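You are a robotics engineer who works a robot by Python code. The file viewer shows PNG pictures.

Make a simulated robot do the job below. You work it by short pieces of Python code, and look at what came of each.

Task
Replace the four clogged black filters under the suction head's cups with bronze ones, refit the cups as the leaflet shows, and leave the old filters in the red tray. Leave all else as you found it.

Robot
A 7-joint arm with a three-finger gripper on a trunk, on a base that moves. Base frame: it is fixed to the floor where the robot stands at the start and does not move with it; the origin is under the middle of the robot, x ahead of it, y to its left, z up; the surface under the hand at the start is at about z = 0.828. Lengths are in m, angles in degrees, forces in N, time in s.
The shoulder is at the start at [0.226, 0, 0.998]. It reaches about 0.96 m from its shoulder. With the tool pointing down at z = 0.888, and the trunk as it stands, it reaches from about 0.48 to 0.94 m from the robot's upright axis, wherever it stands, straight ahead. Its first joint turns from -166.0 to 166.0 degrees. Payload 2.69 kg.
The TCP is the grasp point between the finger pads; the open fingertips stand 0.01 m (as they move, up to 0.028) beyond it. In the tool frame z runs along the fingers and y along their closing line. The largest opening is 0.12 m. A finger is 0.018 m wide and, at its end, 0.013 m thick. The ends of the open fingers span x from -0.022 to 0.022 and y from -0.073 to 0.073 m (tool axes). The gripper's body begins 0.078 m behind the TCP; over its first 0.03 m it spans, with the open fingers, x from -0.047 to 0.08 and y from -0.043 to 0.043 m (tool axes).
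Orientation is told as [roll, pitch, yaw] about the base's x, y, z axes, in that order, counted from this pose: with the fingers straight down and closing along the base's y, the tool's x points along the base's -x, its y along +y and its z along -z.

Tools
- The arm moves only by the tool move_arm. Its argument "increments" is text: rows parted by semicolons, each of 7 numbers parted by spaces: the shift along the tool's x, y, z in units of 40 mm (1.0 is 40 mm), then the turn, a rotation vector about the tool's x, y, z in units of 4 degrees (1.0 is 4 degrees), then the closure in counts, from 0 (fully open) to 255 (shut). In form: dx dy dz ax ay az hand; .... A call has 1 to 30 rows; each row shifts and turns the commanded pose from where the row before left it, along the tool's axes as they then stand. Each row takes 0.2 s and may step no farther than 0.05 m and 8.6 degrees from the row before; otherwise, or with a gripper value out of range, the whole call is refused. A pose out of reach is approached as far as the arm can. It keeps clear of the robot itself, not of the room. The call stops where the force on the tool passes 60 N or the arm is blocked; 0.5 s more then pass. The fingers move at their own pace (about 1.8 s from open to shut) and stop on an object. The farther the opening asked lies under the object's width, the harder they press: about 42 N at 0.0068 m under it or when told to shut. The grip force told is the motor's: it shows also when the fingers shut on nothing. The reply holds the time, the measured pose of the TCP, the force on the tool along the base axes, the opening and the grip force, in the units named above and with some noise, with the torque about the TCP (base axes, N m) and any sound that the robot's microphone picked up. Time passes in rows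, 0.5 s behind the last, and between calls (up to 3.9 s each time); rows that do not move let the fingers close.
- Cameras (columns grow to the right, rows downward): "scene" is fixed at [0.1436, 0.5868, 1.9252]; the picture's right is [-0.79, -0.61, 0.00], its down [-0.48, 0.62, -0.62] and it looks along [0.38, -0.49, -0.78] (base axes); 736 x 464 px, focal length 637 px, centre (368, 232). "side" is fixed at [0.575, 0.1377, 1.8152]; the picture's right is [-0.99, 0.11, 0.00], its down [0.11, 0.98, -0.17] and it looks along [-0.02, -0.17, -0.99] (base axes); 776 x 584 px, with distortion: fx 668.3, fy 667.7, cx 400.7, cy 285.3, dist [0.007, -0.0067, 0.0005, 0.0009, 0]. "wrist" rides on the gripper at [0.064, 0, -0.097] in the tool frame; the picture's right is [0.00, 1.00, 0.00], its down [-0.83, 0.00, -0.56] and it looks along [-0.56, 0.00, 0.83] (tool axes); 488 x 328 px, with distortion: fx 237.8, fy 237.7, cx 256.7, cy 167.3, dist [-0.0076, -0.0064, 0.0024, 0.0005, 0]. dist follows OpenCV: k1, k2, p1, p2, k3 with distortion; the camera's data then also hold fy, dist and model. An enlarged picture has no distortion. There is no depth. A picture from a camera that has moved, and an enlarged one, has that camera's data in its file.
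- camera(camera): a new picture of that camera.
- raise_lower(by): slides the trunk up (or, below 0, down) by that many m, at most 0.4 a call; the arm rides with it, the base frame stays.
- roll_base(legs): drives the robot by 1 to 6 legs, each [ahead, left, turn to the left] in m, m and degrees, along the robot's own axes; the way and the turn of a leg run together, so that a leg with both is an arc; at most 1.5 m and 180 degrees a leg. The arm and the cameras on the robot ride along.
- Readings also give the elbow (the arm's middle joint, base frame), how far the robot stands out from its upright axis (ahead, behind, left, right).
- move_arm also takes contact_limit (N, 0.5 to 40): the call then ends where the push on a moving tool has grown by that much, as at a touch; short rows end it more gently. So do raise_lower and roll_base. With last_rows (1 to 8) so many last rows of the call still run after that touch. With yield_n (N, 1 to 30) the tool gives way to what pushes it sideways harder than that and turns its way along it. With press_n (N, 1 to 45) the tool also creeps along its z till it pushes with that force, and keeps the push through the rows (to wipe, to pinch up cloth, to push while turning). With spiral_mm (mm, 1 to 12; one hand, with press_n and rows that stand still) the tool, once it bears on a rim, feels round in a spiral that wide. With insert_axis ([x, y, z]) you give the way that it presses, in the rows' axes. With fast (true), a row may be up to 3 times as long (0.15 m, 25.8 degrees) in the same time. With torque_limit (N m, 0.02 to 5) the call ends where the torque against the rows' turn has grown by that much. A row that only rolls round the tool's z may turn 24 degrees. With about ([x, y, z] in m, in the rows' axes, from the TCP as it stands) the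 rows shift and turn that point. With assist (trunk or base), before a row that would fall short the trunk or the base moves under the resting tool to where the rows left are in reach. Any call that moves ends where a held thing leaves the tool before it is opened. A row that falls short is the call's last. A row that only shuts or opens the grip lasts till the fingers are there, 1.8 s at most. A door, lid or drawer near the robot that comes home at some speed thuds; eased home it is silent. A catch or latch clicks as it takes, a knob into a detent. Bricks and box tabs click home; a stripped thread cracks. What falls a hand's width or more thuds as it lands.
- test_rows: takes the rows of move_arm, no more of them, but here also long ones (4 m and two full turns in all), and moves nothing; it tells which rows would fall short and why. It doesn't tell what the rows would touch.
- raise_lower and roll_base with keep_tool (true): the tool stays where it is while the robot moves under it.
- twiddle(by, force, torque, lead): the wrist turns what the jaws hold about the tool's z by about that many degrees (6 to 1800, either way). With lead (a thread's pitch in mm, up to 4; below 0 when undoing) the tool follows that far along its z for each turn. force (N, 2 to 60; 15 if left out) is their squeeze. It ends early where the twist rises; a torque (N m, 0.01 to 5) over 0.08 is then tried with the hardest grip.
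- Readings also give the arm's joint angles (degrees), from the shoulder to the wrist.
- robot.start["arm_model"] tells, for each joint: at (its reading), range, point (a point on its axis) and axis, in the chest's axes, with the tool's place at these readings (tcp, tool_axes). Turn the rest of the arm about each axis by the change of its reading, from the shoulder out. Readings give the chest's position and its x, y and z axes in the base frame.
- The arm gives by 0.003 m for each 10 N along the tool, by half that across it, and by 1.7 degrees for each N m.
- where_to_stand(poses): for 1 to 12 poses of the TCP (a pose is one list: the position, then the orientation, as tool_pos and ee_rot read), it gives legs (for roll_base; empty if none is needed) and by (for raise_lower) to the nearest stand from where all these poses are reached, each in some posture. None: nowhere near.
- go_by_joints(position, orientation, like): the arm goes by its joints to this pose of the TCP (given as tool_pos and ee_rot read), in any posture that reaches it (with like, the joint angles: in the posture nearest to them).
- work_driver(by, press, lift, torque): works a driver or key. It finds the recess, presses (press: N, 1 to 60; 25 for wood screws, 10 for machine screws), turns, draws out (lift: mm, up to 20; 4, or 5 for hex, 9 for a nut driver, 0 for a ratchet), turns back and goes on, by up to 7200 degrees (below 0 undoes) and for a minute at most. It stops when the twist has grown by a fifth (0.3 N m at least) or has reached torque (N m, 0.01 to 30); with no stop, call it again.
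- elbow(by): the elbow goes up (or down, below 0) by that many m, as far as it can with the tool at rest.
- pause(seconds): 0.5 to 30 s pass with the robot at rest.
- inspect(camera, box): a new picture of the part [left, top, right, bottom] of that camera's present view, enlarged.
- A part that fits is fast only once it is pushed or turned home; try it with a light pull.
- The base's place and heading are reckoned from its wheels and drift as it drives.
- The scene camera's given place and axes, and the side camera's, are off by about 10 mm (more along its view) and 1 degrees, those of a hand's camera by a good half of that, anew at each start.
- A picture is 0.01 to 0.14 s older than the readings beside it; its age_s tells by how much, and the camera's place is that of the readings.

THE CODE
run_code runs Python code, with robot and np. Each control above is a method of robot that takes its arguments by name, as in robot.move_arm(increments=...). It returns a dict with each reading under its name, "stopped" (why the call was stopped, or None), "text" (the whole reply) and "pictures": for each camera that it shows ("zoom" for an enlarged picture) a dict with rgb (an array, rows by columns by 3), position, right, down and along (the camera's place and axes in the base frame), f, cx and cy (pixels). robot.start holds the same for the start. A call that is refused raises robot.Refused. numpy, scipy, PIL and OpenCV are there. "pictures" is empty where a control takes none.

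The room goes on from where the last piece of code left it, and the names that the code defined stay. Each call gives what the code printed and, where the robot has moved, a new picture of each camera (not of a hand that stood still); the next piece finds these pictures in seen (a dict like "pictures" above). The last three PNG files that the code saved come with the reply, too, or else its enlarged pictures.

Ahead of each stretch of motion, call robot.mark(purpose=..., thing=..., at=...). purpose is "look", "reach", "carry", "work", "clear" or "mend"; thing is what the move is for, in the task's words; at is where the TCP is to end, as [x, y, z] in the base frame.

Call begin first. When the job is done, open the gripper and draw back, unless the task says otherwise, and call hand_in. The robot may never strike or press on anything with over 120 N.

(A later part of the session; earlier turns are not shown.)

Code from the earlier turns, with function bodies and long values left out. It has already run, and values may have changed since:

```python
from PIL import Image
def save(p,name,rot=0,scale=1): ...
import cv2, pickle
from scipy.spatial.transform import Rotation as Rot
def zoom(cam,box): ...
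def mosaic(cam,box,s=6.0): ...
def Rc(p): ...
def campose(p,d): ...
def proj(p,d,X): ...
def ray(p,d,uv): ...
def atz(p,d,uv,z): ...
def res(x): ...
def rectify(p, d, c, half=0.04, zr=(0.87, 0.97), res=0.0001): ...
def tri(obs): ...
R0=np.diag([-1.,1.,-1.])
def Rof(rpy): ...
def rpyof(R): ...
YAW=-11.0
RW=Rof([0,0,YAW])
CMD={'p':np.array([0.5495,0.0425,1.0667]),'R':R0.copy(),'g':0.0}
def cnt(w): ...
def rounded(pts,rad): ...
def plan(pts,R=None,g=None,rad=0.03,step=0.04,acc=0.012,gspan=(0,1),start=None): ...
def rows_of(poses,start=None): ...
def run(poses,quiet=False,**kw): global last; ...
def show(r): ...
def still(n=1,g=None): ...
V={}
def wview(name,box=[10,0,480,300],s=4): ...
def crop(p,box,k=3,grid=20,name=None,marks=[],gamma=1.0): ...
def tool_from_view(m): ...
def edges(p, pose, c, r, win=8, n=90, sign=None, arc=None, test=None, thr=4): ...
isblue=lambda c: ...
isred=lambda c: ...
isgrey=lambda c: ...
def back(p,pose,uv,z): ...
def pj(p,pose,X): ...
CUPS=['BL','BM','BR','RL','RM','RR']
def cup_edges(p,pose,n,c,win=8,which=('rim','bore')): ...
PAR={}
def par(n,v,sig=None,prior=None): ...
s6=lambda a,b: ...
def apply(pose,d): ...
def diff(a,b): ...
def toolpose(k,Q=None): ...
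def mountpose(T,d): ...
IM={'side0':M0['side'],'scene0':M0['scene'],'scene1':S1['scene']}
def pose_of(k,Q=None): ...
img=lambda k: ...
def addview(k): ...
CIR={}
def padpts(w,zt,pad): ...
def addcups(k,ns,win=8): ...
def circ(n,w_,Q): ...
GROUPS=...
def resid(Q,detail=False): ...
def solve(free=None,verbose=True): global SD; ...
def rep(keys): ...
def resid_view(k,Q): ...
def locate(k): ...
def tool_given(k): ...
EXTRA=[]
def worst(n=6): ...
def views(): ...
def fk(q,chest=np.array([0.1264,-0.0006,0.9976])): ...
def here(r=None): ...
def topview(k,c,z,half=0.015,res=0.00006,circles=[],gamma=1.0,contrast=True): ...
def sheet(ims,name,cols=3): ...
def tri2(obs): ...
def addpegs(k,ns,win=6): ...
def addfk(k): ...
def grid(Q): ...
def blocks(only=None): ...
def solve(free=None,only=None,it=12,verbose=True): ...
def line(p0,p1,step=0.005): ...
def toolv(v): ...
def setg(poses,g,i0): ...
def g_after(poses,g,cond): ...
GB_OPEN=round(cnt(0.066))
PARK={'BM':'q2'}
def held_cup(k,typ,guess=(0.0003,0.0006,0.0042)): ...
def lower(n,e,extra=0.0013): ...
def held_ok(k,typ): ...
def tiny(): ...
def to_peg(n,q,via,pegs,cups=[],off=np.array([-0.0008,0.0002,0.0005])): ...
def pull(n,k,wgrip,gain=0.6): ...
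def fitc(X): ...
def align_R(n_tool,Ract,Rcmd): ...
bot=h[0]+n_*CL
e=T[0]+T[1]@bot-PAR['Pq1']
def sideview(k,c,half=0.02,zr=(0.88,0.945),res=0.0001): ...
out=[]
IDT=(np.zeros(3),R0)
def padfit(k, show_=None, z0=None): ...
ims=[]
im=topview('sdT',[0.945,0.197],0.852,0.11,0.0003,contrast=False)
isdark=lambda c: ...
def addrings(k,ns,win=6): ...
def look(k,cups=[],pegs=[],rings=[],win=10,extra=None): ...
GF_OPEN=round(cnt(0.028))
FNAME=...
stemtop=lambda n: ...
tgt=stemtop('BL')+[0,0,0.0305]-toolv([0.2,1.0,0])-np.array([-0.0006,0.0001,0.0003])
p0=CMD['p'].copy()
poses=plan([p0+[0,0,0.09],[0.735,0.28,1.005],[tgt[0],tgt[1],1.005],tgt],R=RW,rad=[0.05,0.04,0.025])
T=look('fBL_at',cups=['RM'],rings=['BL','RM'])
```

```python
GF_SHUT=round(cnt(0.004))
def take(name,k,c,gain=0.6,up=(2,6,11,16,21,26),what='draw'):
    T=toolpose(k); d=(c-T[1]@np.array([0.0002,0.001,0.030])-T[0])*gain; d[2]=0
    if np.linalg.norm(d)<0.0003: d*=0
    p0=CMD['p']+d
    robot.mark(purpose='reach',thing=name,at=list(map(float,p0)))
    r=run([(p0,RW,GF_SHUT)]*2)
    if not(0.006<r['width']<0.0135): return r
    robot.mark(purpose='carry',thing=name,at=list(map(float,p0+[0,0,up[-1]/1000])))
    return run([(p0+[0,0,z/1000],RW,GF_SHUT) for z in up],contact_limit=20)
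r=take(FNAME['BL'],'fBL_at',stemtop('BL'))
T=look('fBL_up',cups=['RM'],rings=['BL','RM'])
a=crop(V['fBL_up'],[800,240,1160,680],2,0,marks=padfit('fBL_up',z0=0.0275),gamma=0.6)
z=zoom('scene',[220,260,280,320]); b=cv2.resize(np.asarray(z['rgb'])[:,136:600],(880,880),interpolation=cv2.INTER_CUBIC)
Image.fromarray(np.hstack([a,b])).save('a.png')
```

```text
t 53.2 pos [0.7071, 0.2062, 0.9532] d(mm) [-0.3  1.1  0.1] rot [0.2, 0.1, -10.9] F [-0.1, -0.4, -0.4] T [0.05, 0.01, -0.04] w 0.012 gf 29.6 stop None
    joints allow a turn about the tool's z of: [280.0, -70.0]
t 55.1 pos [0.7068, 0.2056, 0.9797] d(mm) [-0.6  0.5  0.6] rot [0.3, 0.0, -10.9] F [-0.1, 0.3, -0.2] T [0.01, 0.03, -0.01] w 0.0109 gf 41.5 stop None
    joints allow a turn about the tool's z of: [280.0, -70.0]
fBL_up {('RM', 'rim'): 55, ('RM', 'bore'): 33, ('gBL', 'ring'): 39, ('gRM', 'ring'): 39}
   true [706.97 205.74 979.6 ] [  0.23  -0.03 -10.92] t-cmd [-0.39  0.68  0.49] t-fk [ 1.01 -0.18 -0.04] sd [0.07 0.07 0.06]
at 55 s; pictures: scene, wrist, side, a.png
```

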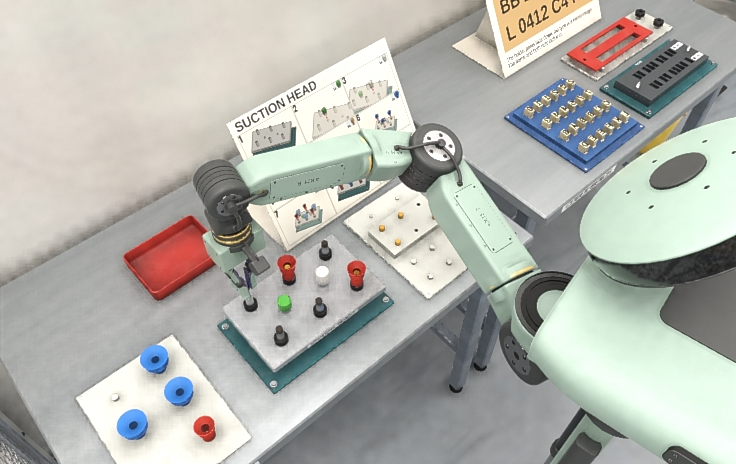

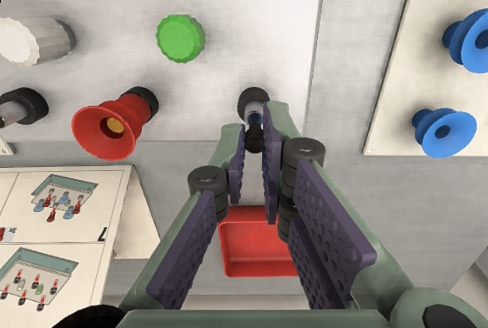

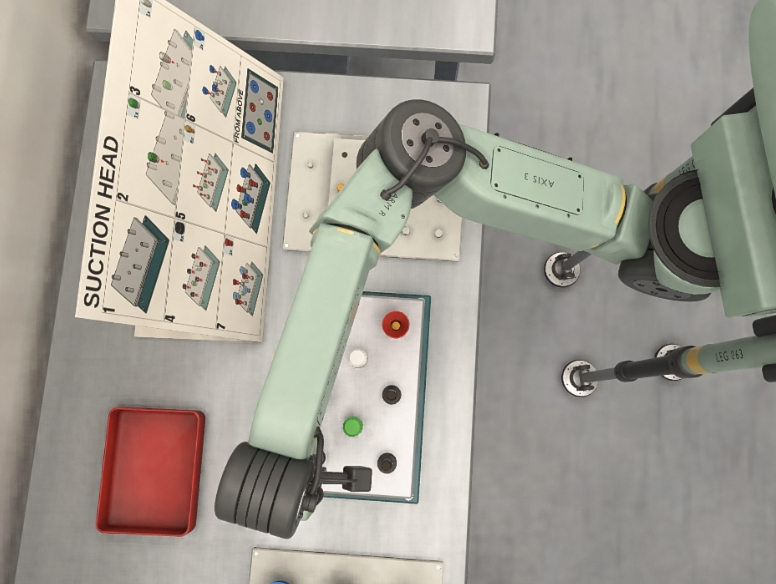

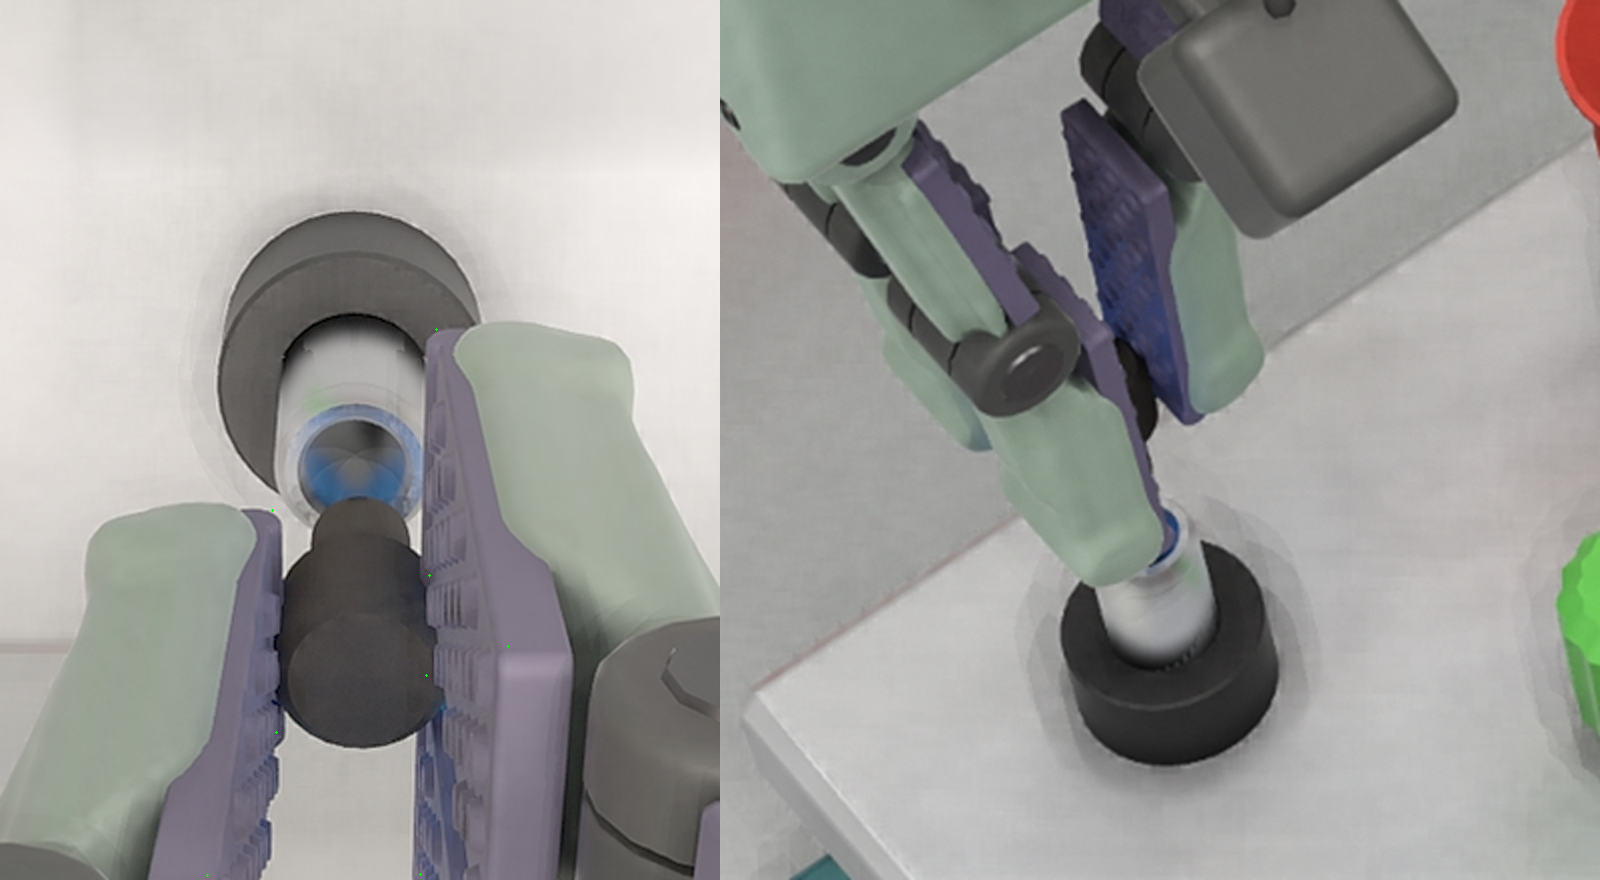

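```python
RT=Rof([0,0,0]); RT=Rot.from_euler('z',YAW,degrees=True).as_matrix()@Rot.from_euler('y',-16,degrees=True).as_matrix()@R0
TRC=np.array([0.944,0.198,0.825]); TU=np.array([0.162,0.987,0]); TV=np.array([0.987,-0.162,0])
def traypose(s): return TRC-0.014*TV+s*TU+[0,0,0.005]-RT@np.array([0,0,0.042])
def tray_plan(s,zc=1.0):
    tgt=traypose(s); p0=CMD['p'].copy()
    pts=[np.array([p0[0],p0[1],zc])] if zc>p0[2]+0.005 else []
    zt=max(zc,p0[2])
    return tgt,plan(pts+[[0.80,tgt[1]*0.7+p0[1]*0.3,zt-0.005],[tgt[0]-0.008,tgt[1],0.935],tgt],R=RT,rad=([0.02] if pts else [])+[0.06,0.04])
tgt,poses=tray_plan(0.036,0.99); print(tgt,len(poses)); tt=robot.test_rows(increments=rows_of(poses))['text']; print(tt)
if 'every row' in tt:
    robot.mark(purpose='carry',thing=FNAME['BL']+' to the red tray',at=list(map(float,tgt)))
    r=run(poses); print(r['elbow'])
    a=zoom('wrist',[170,60,350,200]); b=zoom('scene',[110,200,240,310])
    Image.fromarray(np.hstack([cv2.resize(np.asarray(a['rgb']),(690,464)),np.asarray(b['rgb'])])).save('a.png')
```

```text
[0.9246 0.238  0.8704] 10
every row is in reach
t 57.5 pos [0.9247, 0.238, 0.8712] d(mm) [ 0.1 -0.   0.8] rot [0.2, -16.0, -11.0] F [-0.3, 0.2, -0.8] T [-0.02, -0.02, 0.01] w 0.0109 gf 42.3 stop None
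    joints allow a turn about the tool's z of: [290.0, -40.0]
[0.5794, 0.025, 1.0657]
at 58 s; pictures: scene, wrist, side, a.png
```

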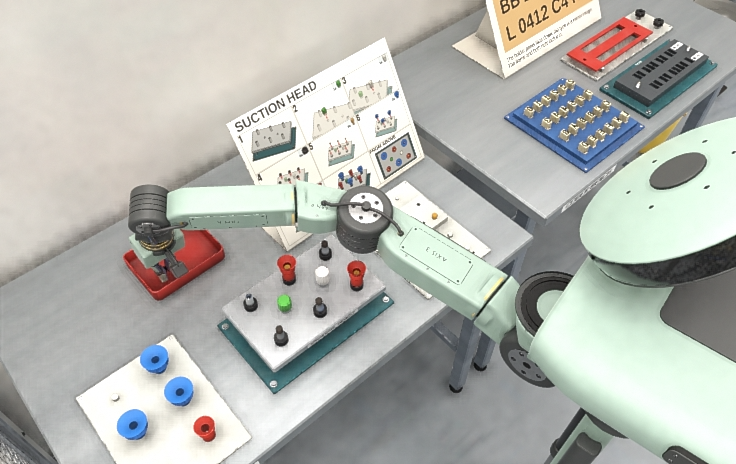

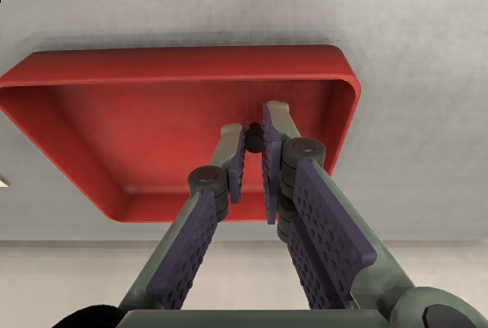

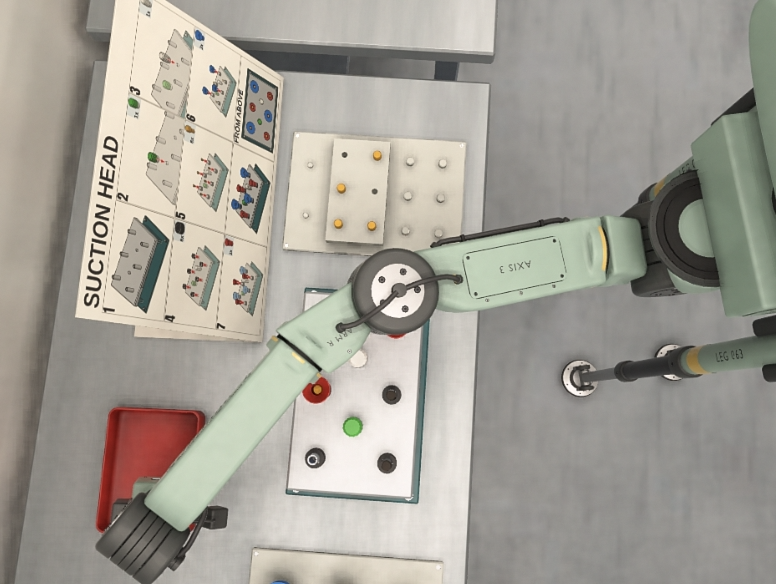

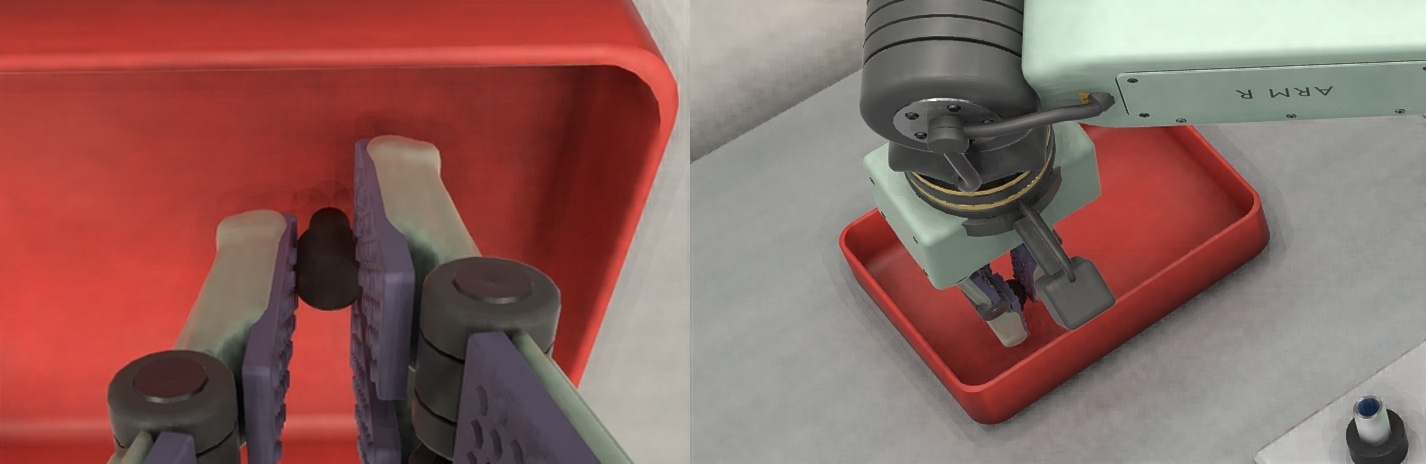

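```python
def release_and_reach(n,off,cups,rings):
    robot.mark(purpose='clear',thing='black filter in the red tray',at=list(map(float,CMD['p'])))
    r=run(still(1,GF_OPEN))
    tgt=stemtop(n)+[0,0,0.0300]-toolv([0.2,1.0,0])-np.array(off)/1000
    robot.mark(purpose='reach',thing=FNAME[n],at=list(map(float,tgt)))
    p0=CMD['p'].copy()
    r=run(plan([p0+[-0.012,0,0.065],[0.80,p0[1]*0.6+tgt[1]*0.4,1.005],[tgt[0],tgt[1],1.01],tgt],R=RW,rad=[0.04,0.06,0.03]))
    k='f'+n+'_at'; T=look(k,cups=cups,rings=rings); print('stem top in tool',T[1].T@(stemtop(n)-T[0])*1000)
    a=crop(V[k],[740,320,1220,720],1,0,gamma=0.6); b=zoom('side',[85,395,215,545])
    Image.fromarray(np.hstack([a,cv2.resize(np.asarray(b['rgb']),(532,400))])).save('a.png')
release_and_reach('RL',[-1.2,0.3,0.5],['RM'],['RL','BM','BL'])
```

```text
t 58.3 pos [0.9246, 0.2381, 0.8717] d(mm) [-0.   0.1  1.3] rot [0.2, -16.0, -11.0] F [0.0, 0.3, 0.1] T [0.01, -0.01, -0.03] w 0.029 gf 0.3 stop None
    mean force: [0.05, 0.03, -0.29] | joints allow a turn about the tool's z of: [290.0, -40.0]
t 61.4 pos [0.6116, 0.223, 0.9515] d(mm) [-2.6 -0.  -1. ] rot [0.1, -0.3, -10.9] F [-0.7, 0.4, 0.3] T [-0.01, -0.02, -0.02] w 0.029 gf 0.1 stop None
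    joints allow a turn about the tool's z of: [260.0, -90.0]
fRL_at {('RM', 'rim'): 24, ('gRL', 'ring'): 39, ('gBM', 'ring'): 39, ('gBL', 'ring'): 39}
   true [611.9  222.96 951.65] [ -0.02  -0.33 -10.96] t-cmd [-2.27 -0.08 -0.81] t-fk [1.01 0.07 0.13] sd [0.05 0.05 0.09]
stem top in tool [-0.6127  1.5842 28.6914]
at 61 s; pictures: scene, wrist, side, a.png
```

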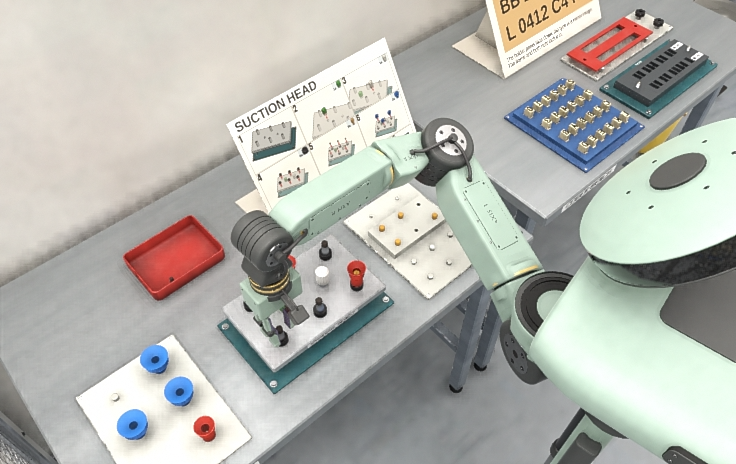

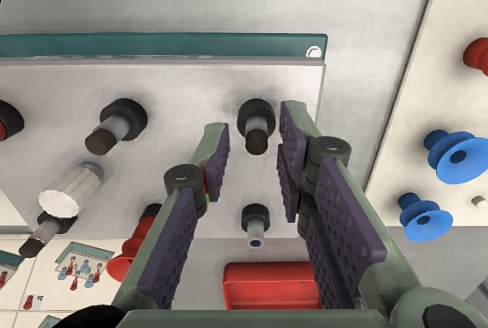

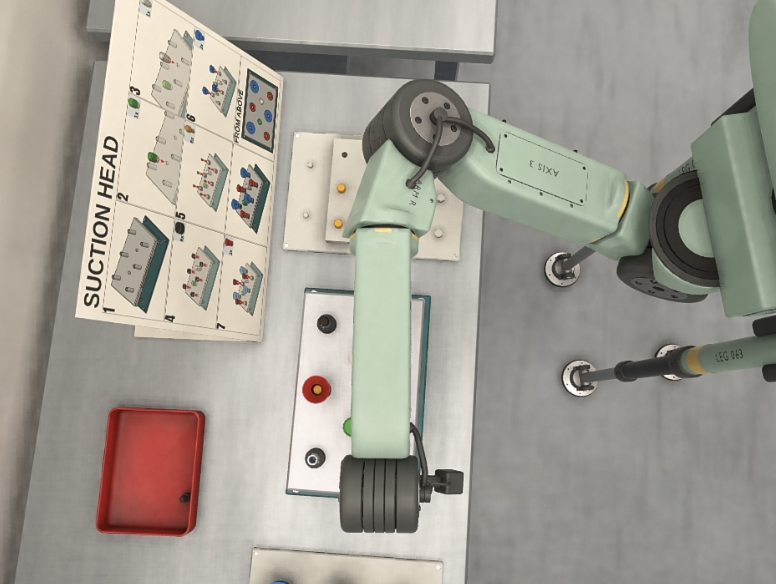

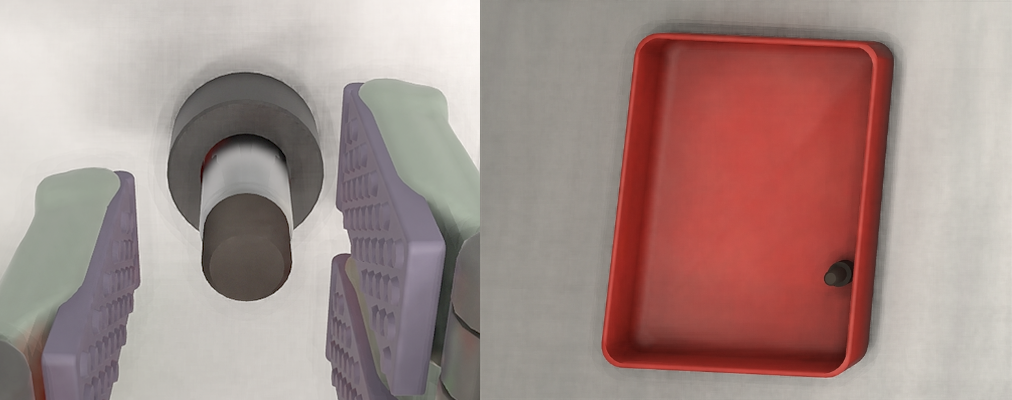

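```python
def take(name,k,c,gain=0.7,up=(3,8,13,18),zwant=0.0297):
    T=toolpose(k); e=(c-T[1]@np.array([0.0002,0.001,zwant])-T[0]); d=e*gain; d[2]=e[2] if abs(e[2])>0.0006 else 0
    if np.linalg.norm(d)<0.0003: d*=0
    p0=CMD['p']+d
    robot.mark(purpose='reach',thing=name,at=list(map(float,p0)))
    r=run([(p0,RW,GF_SHUT)]*2)
    assert 0.006<r['width']<0.0135
    robot.mark(purpose='carry',thing=name,at=list(map(float,p0+[0,0,up[-1]/1000])))
    r=run([(p0+[0,0,z/1000],RW,GF_SHUT) for z in up],contact_limit=20)
    assert r['stopped'] is None and 0.008<r['width']<0.0125
    return r
def to_tray(n,s,zc):
    tgt,poses=tray_plan(s,zc); tt=robot.test_rows(increments=rows_of(poses))['text']; assert 'every row' in tt,tt
    robot.mark(purpose='carry',thing=FNAME[n]+' to the red tray',at=list(map(float,tgt)))
    r=run(poses); assert r['stopped'] is None and r['width']>0.008
    return r
r=take(FNAME['RL'],'fRL_at',stemtop('RL'))
T=look('fRL_up',cups=['RM'],rings=['RL','BM','BL']); a0=crop(V['fRL_up'],[800,240,1160,640],1,0,gamma=0.6)
r=to_tray('RL',0.012,1.005)
release_and_reach('BM',[-1.8,0.0,0.0],['RM','RR'],['RL','BM','RR'])
Image.fromarray(np.hstack([a0,np.array(Image.open('a.png'))])).save('a.png')
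```

```text
t 62.0 pos [0.6135, 0.2239, 0.9527] d(mm) [-1.3  0.6 -0.8] rot [0.2, -0.1, -11.0] F [-3.0, 1.1, -0.1] T [-0.01, 0.06, 0.01] w 0.0113 gf 11.8 stop None
    joints allow a turn about the tool's z of: [260.0, -90.0]
t 63.1 pos [0.6148, 0.2228, 0.9715] d(mm) [-0.  -0.5  0. ] rot [0.2, 0.0, -11.1] F [-0.2, -0.1, -0.1] T [-0.01, 0.0, -0.01] w 0.0111 gf 27.6 stop None
    joints allow a turn about the tool's z of: [260.0, -90.0]
fRL_up {('RM', 'rim'): 35, ('RM', 'bore'): 30, ('gRL', 'ring'): 39, ('gBM', 'ring'): 39, ('gBL', 'ring'): 30}
   true [615.39 223.6  972.3 ] [  0.07  -0.03 -11.01] t-cmd [0.59 0.27 0.83] t-fk [ 1.05 -0.13  0.19] sd [0.06 0.06 0.1 ]
t 66.1 pos [0.9186, 0.2156, 0.8713] d(mm) [-2.2  1.3  0.9] rot [-0.2, -15.8, -11.1] F [0.9, 0.4, -0.7] T [-0.04, 0.01, -0.01] w 0.0111 gf 27.4 stop None
    joints allow a turn about the tool's z of: [290.0, -40.0]
t 66.9 pos [0.9185, 0.2156, 0.8715] d(mm) [-2.3  1.3  1.1] rot [-0.2, -15.8, -11.1] F [0.5, 0.6, -1.4] T [0.0, 0.01, 0.04] w 0.0275 gf 0.1 stop None
    mean force: [-0.15, 0.1, -0.04] | joints allow a turn about the tool's z of: [290.0, -40.0]
t 70.2 pos [0.5968, 0.1345, 0.9535] d(mm) [-0.9 -0.4  0.6] rot [-0.1, -0.1, -10.9] F [-0.4, 0.4, -0.4] T [-0.03, 0.01, 0.01] w 0.0278 gf 0.0 stop None
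    joints allow a turn about the tool's z of: [270.0, -80.0]
fBM_at {('RM', 'rim'): 42, ('RM', 'bore'): 29, ('RR', 'rim'): 53, ('RR', 'bore'): 35, ('gRL', 'ring'): 20, ('gBM', 'ring'): 39, ('gRR', 'ring'): 39}
   true [597.16 134.31 953.23] [ -0.09  -0.22 -10.91] t-cmd [-0.58 -0.62  0.34] t-fk [ 0.78 -1.34  0.23] sd [0.02 0.04 0.04]
stem top in tool [ 1.631   1.4261 30.3271]
at 70 s; pictures: scene, wrist, side, a.png
```

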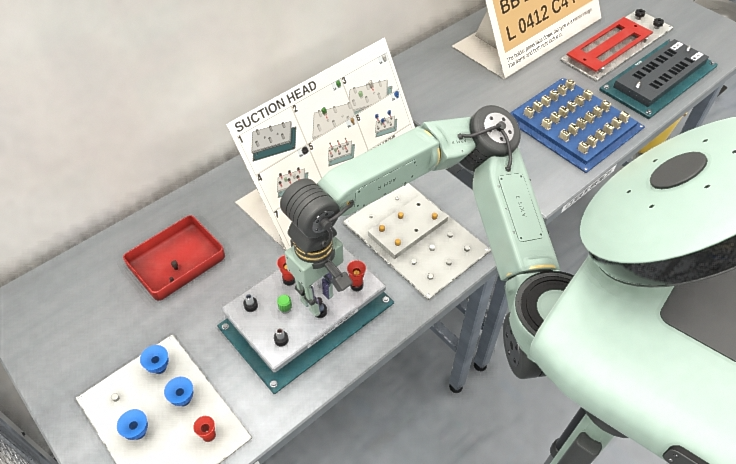

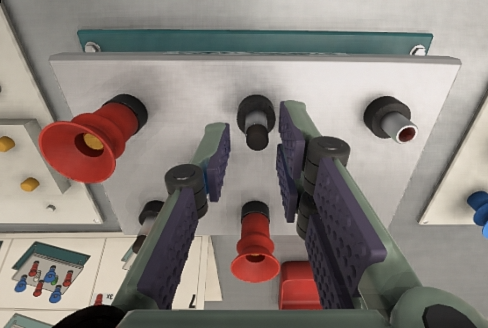

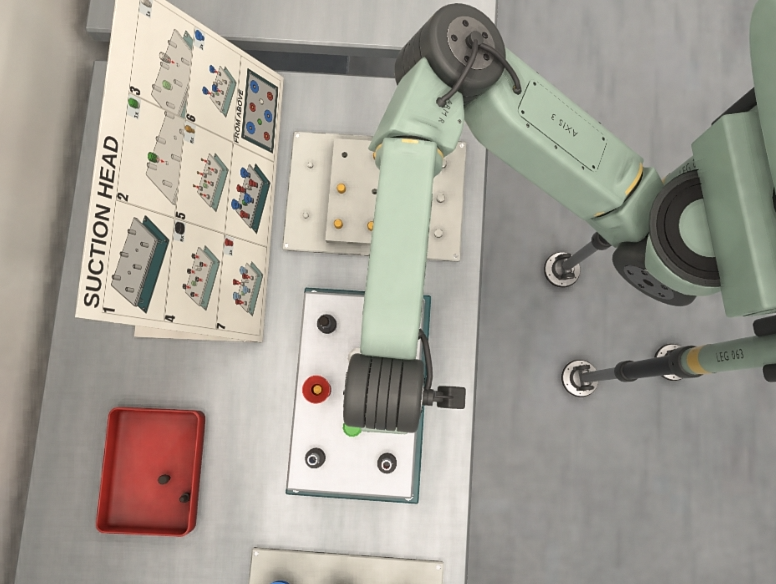

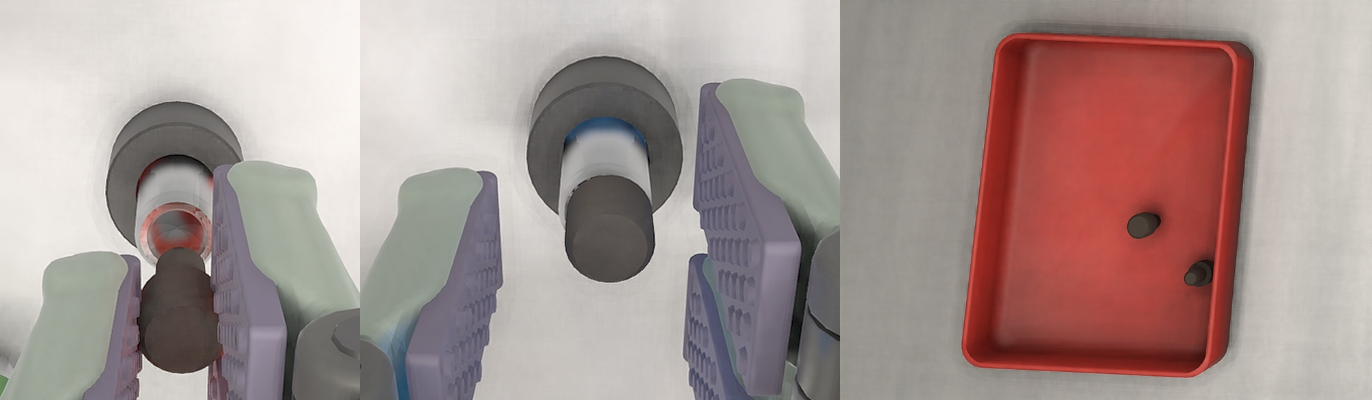

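```python
def traypose(s): return TRC+s[1]*TV+s[0]*TU+[0,0,0.004]-RT@np.array([0,0,0.042])
r=take(FNAME['BM'],'fBM_at',stemtop('BM'))
T=look('fBM_up',cups=['RM','RR'],rings=['RL','BM','RR']); a0=crop(V['fBM_up'],[800,240,1160,640],1,0,gamma=0.6)
r=to_tray('BM',(-0.038,-0.014),1.02)
release_and_reach('BR',[-0.4,-0.2,0.0],['RM'],['BR','RM'])
Image.fromarray(np.hstack([a0,np.array(Image.open('a.png'))])).save('a.png')
```

```text
t 70.7 pos [0.5963, 0.1359, 0.9528] d(mm) [-0.5  0.5  0.5] rot [0.0, 0.0, -10.9] F [-0.6, -0.4, -0.2] T [0.01, 0.02, 0.01] w 0.0114 gf 7.9 stop None
    joints allow a turn about the tool's z of: [270.0, -80.0]
t 71.9 pos [0.5961, 0.1358, 0.9705] d(mm) [-0.7  0.4  0.2] rot [0.1, 0.0, -10.9] F [0.7, -0.1, 0.5] T [-0.01, 0.01, -0.01] w 0.011 gf 41.5 stop None
    joints allow a turn about the tool's z of: [270.0, -80.0]
fBM_up {('RM', 'rim'): 55, ('RM', 'bore'): 35, ('RR', 'rim'): 51, ('RR', 'bore'): 33, ('gRL', 'ring'): 25, ('gBM', 'ring'): 37, ('gRR', 'ring'): 39}
   true [596.8  135.55 970.59] [  0.07  -0.02 -10.89] t-cmd [-0.01  0.14  0.33] t-fk [ 0.82 -1.59  0.55] sd [0.02 0.05 0.04]
t 75.2 pos [0.9125, 0.1653, 0.8706] d(mm) [-0.2  0.3  1.2] rot [0.1, -15.8, -11.0] F [0.0, -0.4, 0.3] T [-0.02, -0.03, 0.02] w 0.011 gf 41.9 stop None
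    joints allow a turn about the tool's z of: [290.0, -50.0]
t 75.9 pos [0.9125, 0.1654, 0.8705] d(mm) [-0.2  0.4  1.1] rot [0.1, -15.8, -10.9] F [0.0, -0.2, 0.6] T [-0.03, 0.01, 0.0] w 0.0284 gf 0.0 stop None
    mean force: [0.02, -0.39, -0.16] | joints allow a turn about the tool's z of: [290.0, -50.0]
t 78.9 pos [0.6717, 0.0294, 0.9524] d(mm) [-1.9  0.8 -0.3] rot [0.0, -0.2, -10.9] F [0.5, -0.9, 0.1] T [0.01, -0.04, 0.0] w 0.0284 gf 0.0 stop None
    joints allow a turn about the tool's z of: [290.0, -60.0]
fBR_at {('RM', 'rim'): 55, ('RM', 'bore'): 35, ('gBR', 'ring'): 37, ('gRM', 'ring'): 22}
   true [672.4   29.58 952.53] [ -0.04  -0.11 -10.91] t-cmd [-1.22  1.01 -0.21] t-fk [ 0.28 -0.67  1.  ] sd [0.05 0.05 0.06]
stem top in tool [-0.7814 -0.011  29.7963]
at 79 s; pictures: scene, wrist, side, a.png
```

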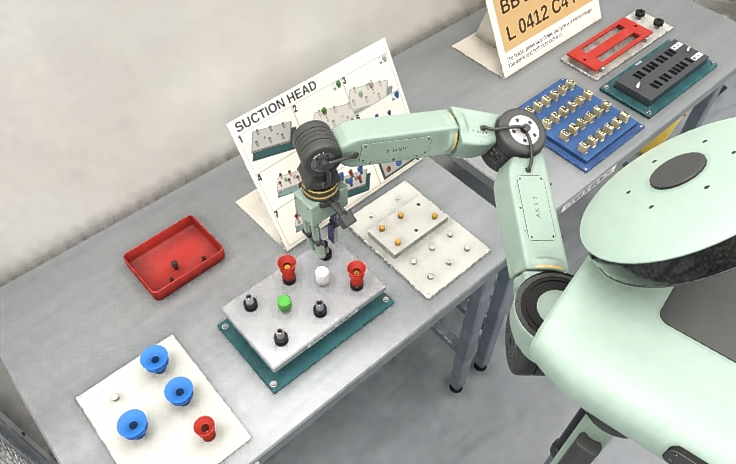

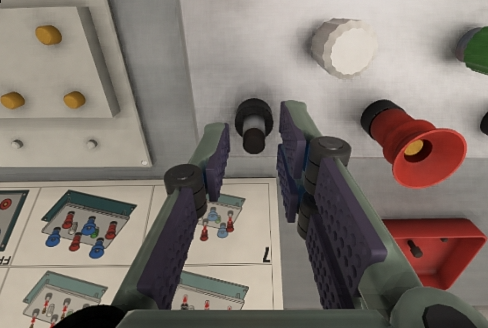

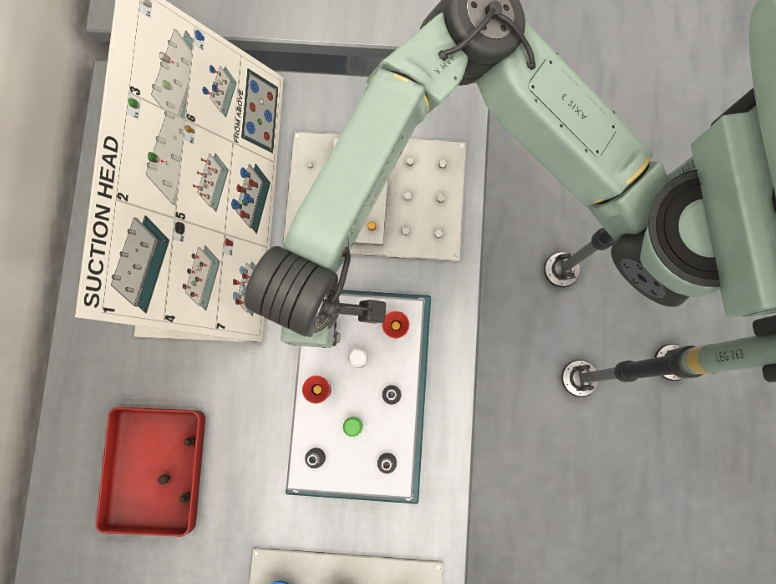

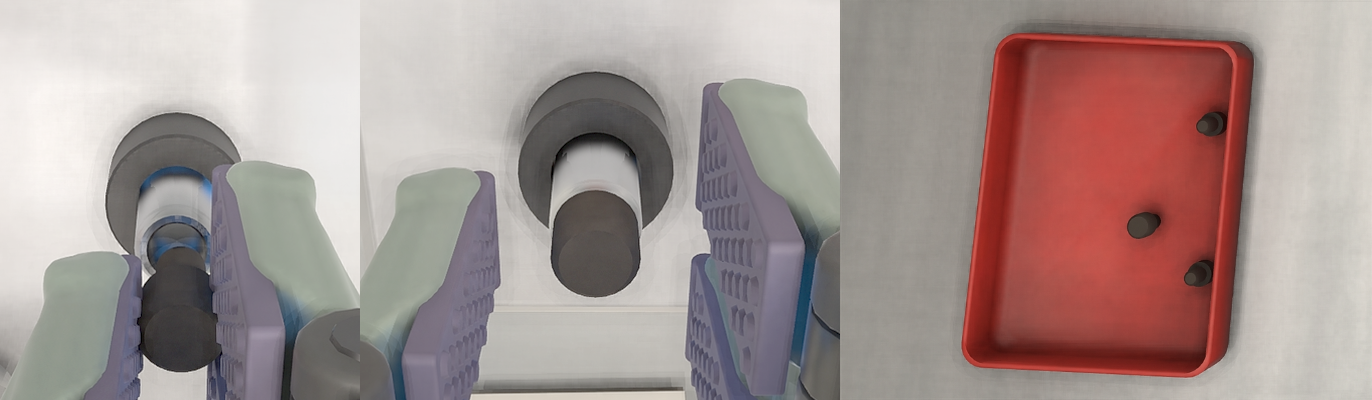

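```python
isbronze=lambda c:c[0]>c[2]*1.7+10 and c[1]>c[2]*1.25 and c[0]>c[1]*1.15 and c[0]<c[1]*2.0
SP=['N1','F1','F2','N3']
par('fh',[0.0063],[0.0003])
for n in SP: par('Ps'+n,PAR['P'+n]-[0,0,0.0095]); par('Pt'+n,PAR['P'+n]-[0,0,0.001])
def addspares(k,ns,win=6):
    CIR.setdefault(k,{})
    for n in ns:
        e=edges(img(k),pose_of(k),PAR['Ps'+n],0.0063,win=win,n=60,arc=(100,180),test=lambda a,b:isbronze(a) and not isbronze(b) and b.min()>70,thr=5)
        if len(e)>=12: CIR[k][('s'+n,'fh')]=e
        e=edges(img(k),pose_of(k),PAR['Pt'+n],0.0063,win=win,n=60,arc=(0,80),test=lambda a,b:isbronze(a) and not isbronze(b) and b.min()>70,thr=5)
        if len(e)>=12: CIR[k][('t'+n,'fh')]=e
for n in SP: EXTRA.append((['Ps'+n,'Pt'+n],lambda Q,n=n:(Q['Pt'+n]-Q['Ps'+n]-[0,0,0.009])/[0.0001,0.0001,0.0005],('vert',n)))
GROUPS.append(['s'+n for n in SP])
IM['sc5']=mosaic('scene',[365,190,475,275]); 
vs={'start':SP,'side0':SP,'sc5':SP,'BM_above':['N1','F1'],'BM_up':['N1','F1'],'BR_at':['N1','F1'],'BR_up':['N1','F1','F2'],'fBR_at':['N1','F1'],'fBM_up':['F1','N1']}
for w_ in (8,4):
    for k,ns in vs.items(): addspares(k,ns,w_)
    solve()
worst(); rep(['fh']+['Ps'+n for n in SP]+['Pt'+n for n in SP]+['PH1','PH2']); FKOFF=PAR['fkoff']
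sheet([topview(k,PAR['Ps'+n],PAR['Ps'+n][2],0.016,0.0001,circles=[(PAR['Ps'+n],PAR['fh'][0]),(PAR['Pt'+n],PAR['fh'][0])]) for k,n in [('start','N3'),('sc5','F2'),('fBR_at','N1'),('BR_up','F1')]]+[topview('start',PAR['PH2'],PAR['PH2'][2],0.016,0.0001,circles=[(PAR['PH2'],0.004)])],'a.png',5)
```

```text
cost 333.5 n 9140 step 0.006
cost 348.5 n 9253 step 0.013
[(4.46, ('side0', 'RR', 'rim', 'rob')), (3.14, ('side0', 'BM', 'bore', 'rob')), (1.97, ('side0', 'tN1', 'fh', 'rob')), (1.64, ('RL_up', 'RM', 'bore', 'rob')), (1.56, ('scene0', 'N1')), (1.54, ('BM_above', 'F1'))]
fh [6.31] [] sd [0.02]
PsN1 [ 596.46 -113.47  842.29] [] sd [0.34 0.27 0.73]
PsF1 [ 645.54 -123.02  842.18] [] sd [0.35 0.28 0.74]
PsF2 [ 635.13 -177.11  842.06] [] sd [0.36 0.31 0.74]
PsN3 [ 575.67 -221.72  842.07] [] sd [0.38 0.34 0.75]
PtN1 [ 596.45 -113.25  851.75] [] sd [0.34 0.27 0.73]
PtF1 [ 645.55 -123.01  851.43] [] sd [0.35 0.28 0.74]
PtF2 [ 635.15 -177.15  851.22] [] sd [0.36 0.31 0.74]
PtN3 [ 575.68 -221.78  851.18] [] sd [0.38 0.34 0.75]
PH1 [ 624.84 -231.1   842.09] [] sd [0.49 0.63 1.11]
PH2 [ 586.09 -167.66  842.11] [] sd [0.46 0.56 1.11]
at 79 s; pictures: a.png
```

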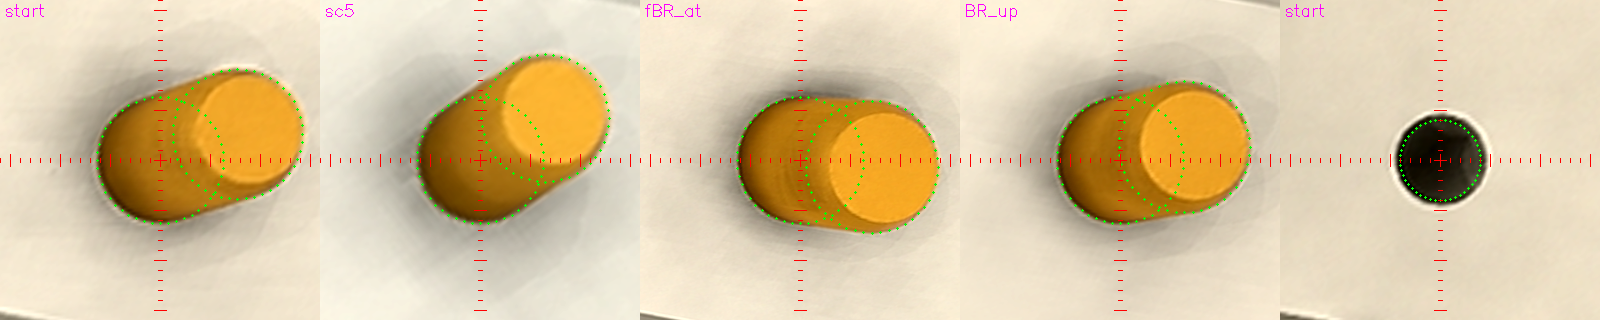

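```python
r=take(FNAME['BR'],'fBR_at',stemtop('BR'))
T=look('fBR_up',cups=['RM'],rings=['BR','RM']); a0=crop(V['fBR_up'],[800,240,1160,640],1,0,gamma=0.6)
tgt=traypose((-0.036,-0.002)); p0=CMD['p'].copy()
poses=plan([[p0[0],p0[1],1.02],[0.77,0.145,1.015],[tgt[0]-0.008,tgt[1],0.94],tgt],R=RT,rad=[0.02,0.05,0.04])
tt=robot.test_rows(increments=rows_of(poses))['text']; assert 'every row' in tt,tt
robot.mark(purpose='carry',thing=FNAME['BR']+' to the red tray',at=list(map(float,tgt)))
r=run(poses); assert r['stopped'] is None and r['width']>0.008
robot.mark(purpose='clear',thing='black filter in the red tray',at=list(map(float,CMD['p'])))
r=run(still(1,GF_OPEN))
def spare_target(n,off=(-0.5,0,0)): return PAR['Ps'+n]+[0,0,0.0315]-toolv([0.2,1.0,0])-np.array(off)/1000
tgt=spare_target('F1'); p0=CMD['p'].copy()
robot.mark(purpose='reach',thing='first bronze filter',at=list(map(float,tgt)))
poses=plan([p0+[-0.012,0,0.065],[0.76,0.145,1.01],[0.665,0.0,1.0],[tgt[0],tgt[1],0.945],tgt],R=RW,rad=[0.04,0.06,0.06,0.04])
tt=robot.test_rows(increments=rows_of(poses))['text']; assert 'every row' in tt,tt
r=run(poses)
def spare_look(n,vis):
    k='s'+n+'_at'; T=look(k,extra=lambda k,w:addspares(k,vis,w)); print('spare foot in tool',T[1].T@(PAR['Ps'+n]-T[0])*1000); return k
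k=spare_look('F1',['F1','F2'])
a=crop(V[k],[740,320,1220,720],1,0,gamma=0.8); b=zoom('side',[85,395,215,545])
Image.fromarray(np.hstack([a0,a,cv2.resize(np.asarray(b['rgb']),(532,400))])).save('a.png')
```

```text
t 80.1 pos [0.6734, 0.0289, 0.9532] d(mm) [-0.8  1.2  0.5] rot [0.0, -0.2, -10.9] F [0.6, -0.6, 0.1] T [0.01, -0.04, 0.0] w 0.011 gf 28.4 stop None
    joints allow a turn about the tool's z of: [290.0, -60.0]
t 81.3 pos [0.6745, 0.0288, 0.9713] d(mm) [0.3 1.1 0.6] rot [0.0, -0.3, -10.9] F [0.3, 0.1, 0.5] T [0.0, -0.03, -0.02] w 0.011 gf 28.2 stop None
    joints allow a turn about the tool's z of: [290.0, -60.0]
fBR_up {('RM', 'rim'): 55, ('RM', 'bore'): 33, ('gBR', 'ring'): 38, ('gRM', 'ring'): 38}
   true [673.48  29.05 971.04] [  0.04  -0.17 -10.93] t-cmd [-0.68  1.31  0.3 ] t-fk [-0.1  -0.63  0.87] sd [0.06 0.07 0.06]
t 84.3 pos [0.9236, 0.1659, 0.8677] d(mm) [-1.2  0.9 -1.7] rot [-0.1, -16.1, -11.0] F [-0.5, -0.2, 0.3] T [0.01, 0.01, 0.0] w 0.011 gf 28.7 stop None
    joints allow a turn about the tool's z of: [290.0, -40.0]
t 85.1 pos [0.9241, 0.1659, 0.868] d(mm) [-0.7  0.9 -1.4] rot [-0.1, -16.0, -11.0] F [-0.4, -0.1, -0.4] T [-0.02, -0.05, -0.01] w 0.0279 gf 0.0 stop None
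    mean force: [0.15, -0.16, 0.19] | joints allow a turn about the tool's z of: [290.0, -40.0]
t 89.1 pos [0.6449, -0.1238, 0.8732] d(mm) [-1.1  0.2 -0.5] rot [0.0, 0.1, -10.7] F [-0.2, 0.1, 0.1] T [0.0, -0.01, 0.0] w 0.0279 gf 0.1 stop None
    joints allow a turn about the tool's z of: [170.0, -40.0]
sF1_at {('sF1', 'fh'): 14, ('tF1', 'fh'): 18, ('sF2', 'fh'): 26, ('tF2', 'fh'): 26}
   true [ 645.24 -123.61  872.41] [ -0.01   0.18 -10.75] t-cmd [-0.81  0.42 -1.26] t-fk [-0.22 -0.17  0.99] sd [0.08 0.06 0.13]
spare foot in tool [-0.2787  0.6503 30.2354]
at 89 s; pictures: scene, wrist, side, a.png
```

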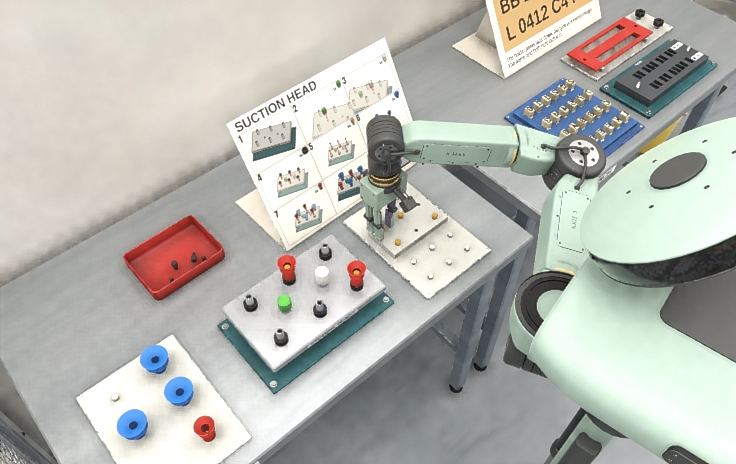

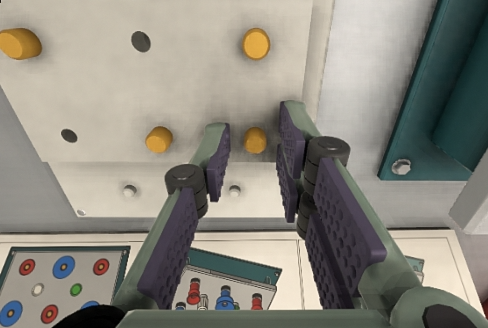

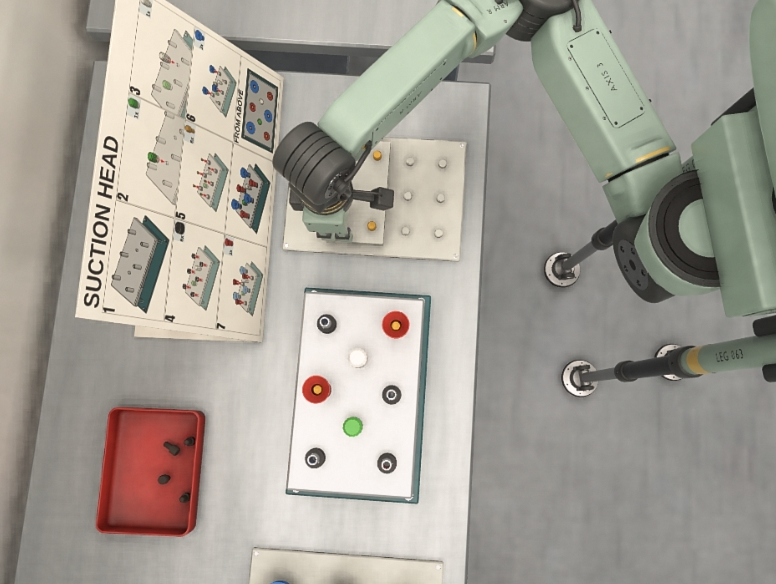

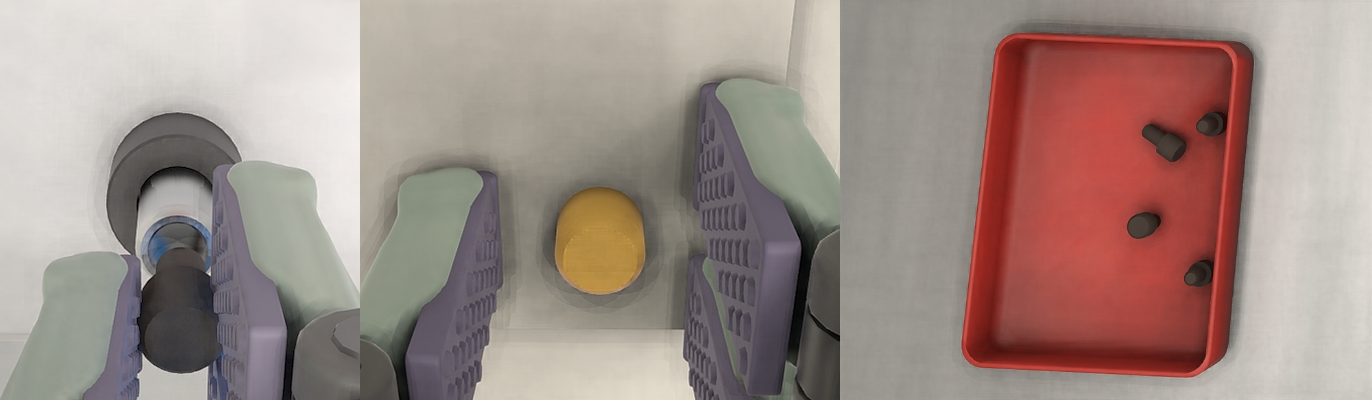

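```python
GF_SHUT=round(cnt(0.003))
r=take('first bronze filter','sF1_at',PAR['PsF1'],zwant=0.030)
k='sF1_up'; T=look(k,extra=lambda k,w:addspares(k,['F2'],w))
def ring3(c,n,r_,m=48):
    n=np.array(n,float); n/=np.linalg.norm(n); a=np.cross(n,[1,0,0]); a/=np.linalg.norm(a); b=np.cross(n,a); t=np.linspace(0,2*np.pi,m,endpoint=False)[:,None]
    return np.array(c)+r_*(a*np.cos(t)+b*np.sin(t))
def fmarks(k,c,n=(0,0,1),rs=0.004,ls=0.012):
    pose=mountpose(IDT,PAR['mount']); n=np.array(n,float)
    return [pj(img(k),pose,ring3(np.array(c)+n*d_,n,r_)@R0) for d_,r_ in [(-0.0091,0.0063),(0,0.0063),(ls,rs)]]
a=crop(V[k],[900,440,1060,640],4,0,marks=fmarks(k,[0.0002,0.001,0.0302]),gamma=0.8)
b=crop(V['fBL_up'],[900,440,1060,640],4,0,marks=fmarks('fBL_up',[0.0002,0.001,0.0302]),gamma=0.5)
# size of the lying black filter
IM['sdT2']=mosaic('side',[150,425,205,470],12)
c=back(IM['sdT2'],pose_of('sdT2'),[(171-150)*12,(448-425)*12],0.831)[0]
t=cv2.resize(topview('sdT2',c,0.831,0.02,0.00008),(800,800))
Image.fromarray(np.hstack([a,b,t])).save('a.png')
```

```text
t 90.3 pos [0.646, -0.1238, 0.8744] d(mm) [-0.3  0.5  0.7] rot [0.0, 0.2, -10.8] F [0.3, -0.4, -0.2] T [0.03, 0.0, 0.0] w 0.0109 gf 25.7 stop None
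    joints allow a turn about the tool's z of: [170.0, -40.0]
t 91.6 pos [0.6447, -0.1229, 0.8908] d(mm) [-1.6  1.4 -0.9] rot [-0.1, 0.2, -10.7] F [0.2, -0.2, -1.3] T [0.0, 0.01, 0.01] w 0.0109 gf 25.4 stop None
    joints allow a turn about the tool's z of: [150.0, -40.0]
sF1_up {('sF2', 'fh'): 27, ('tF2', 'fh'): 27}
   true [ 644.95 -123.28  890.86] [ -0.04   0.14 -10.76] t-cmd [-1.38  1.06 -0.81] t-fk [-0.15 -0.15 -0.13] sd [0.13 0.11 0.25]
at 92 s; pictures: scene, wrist, side
```

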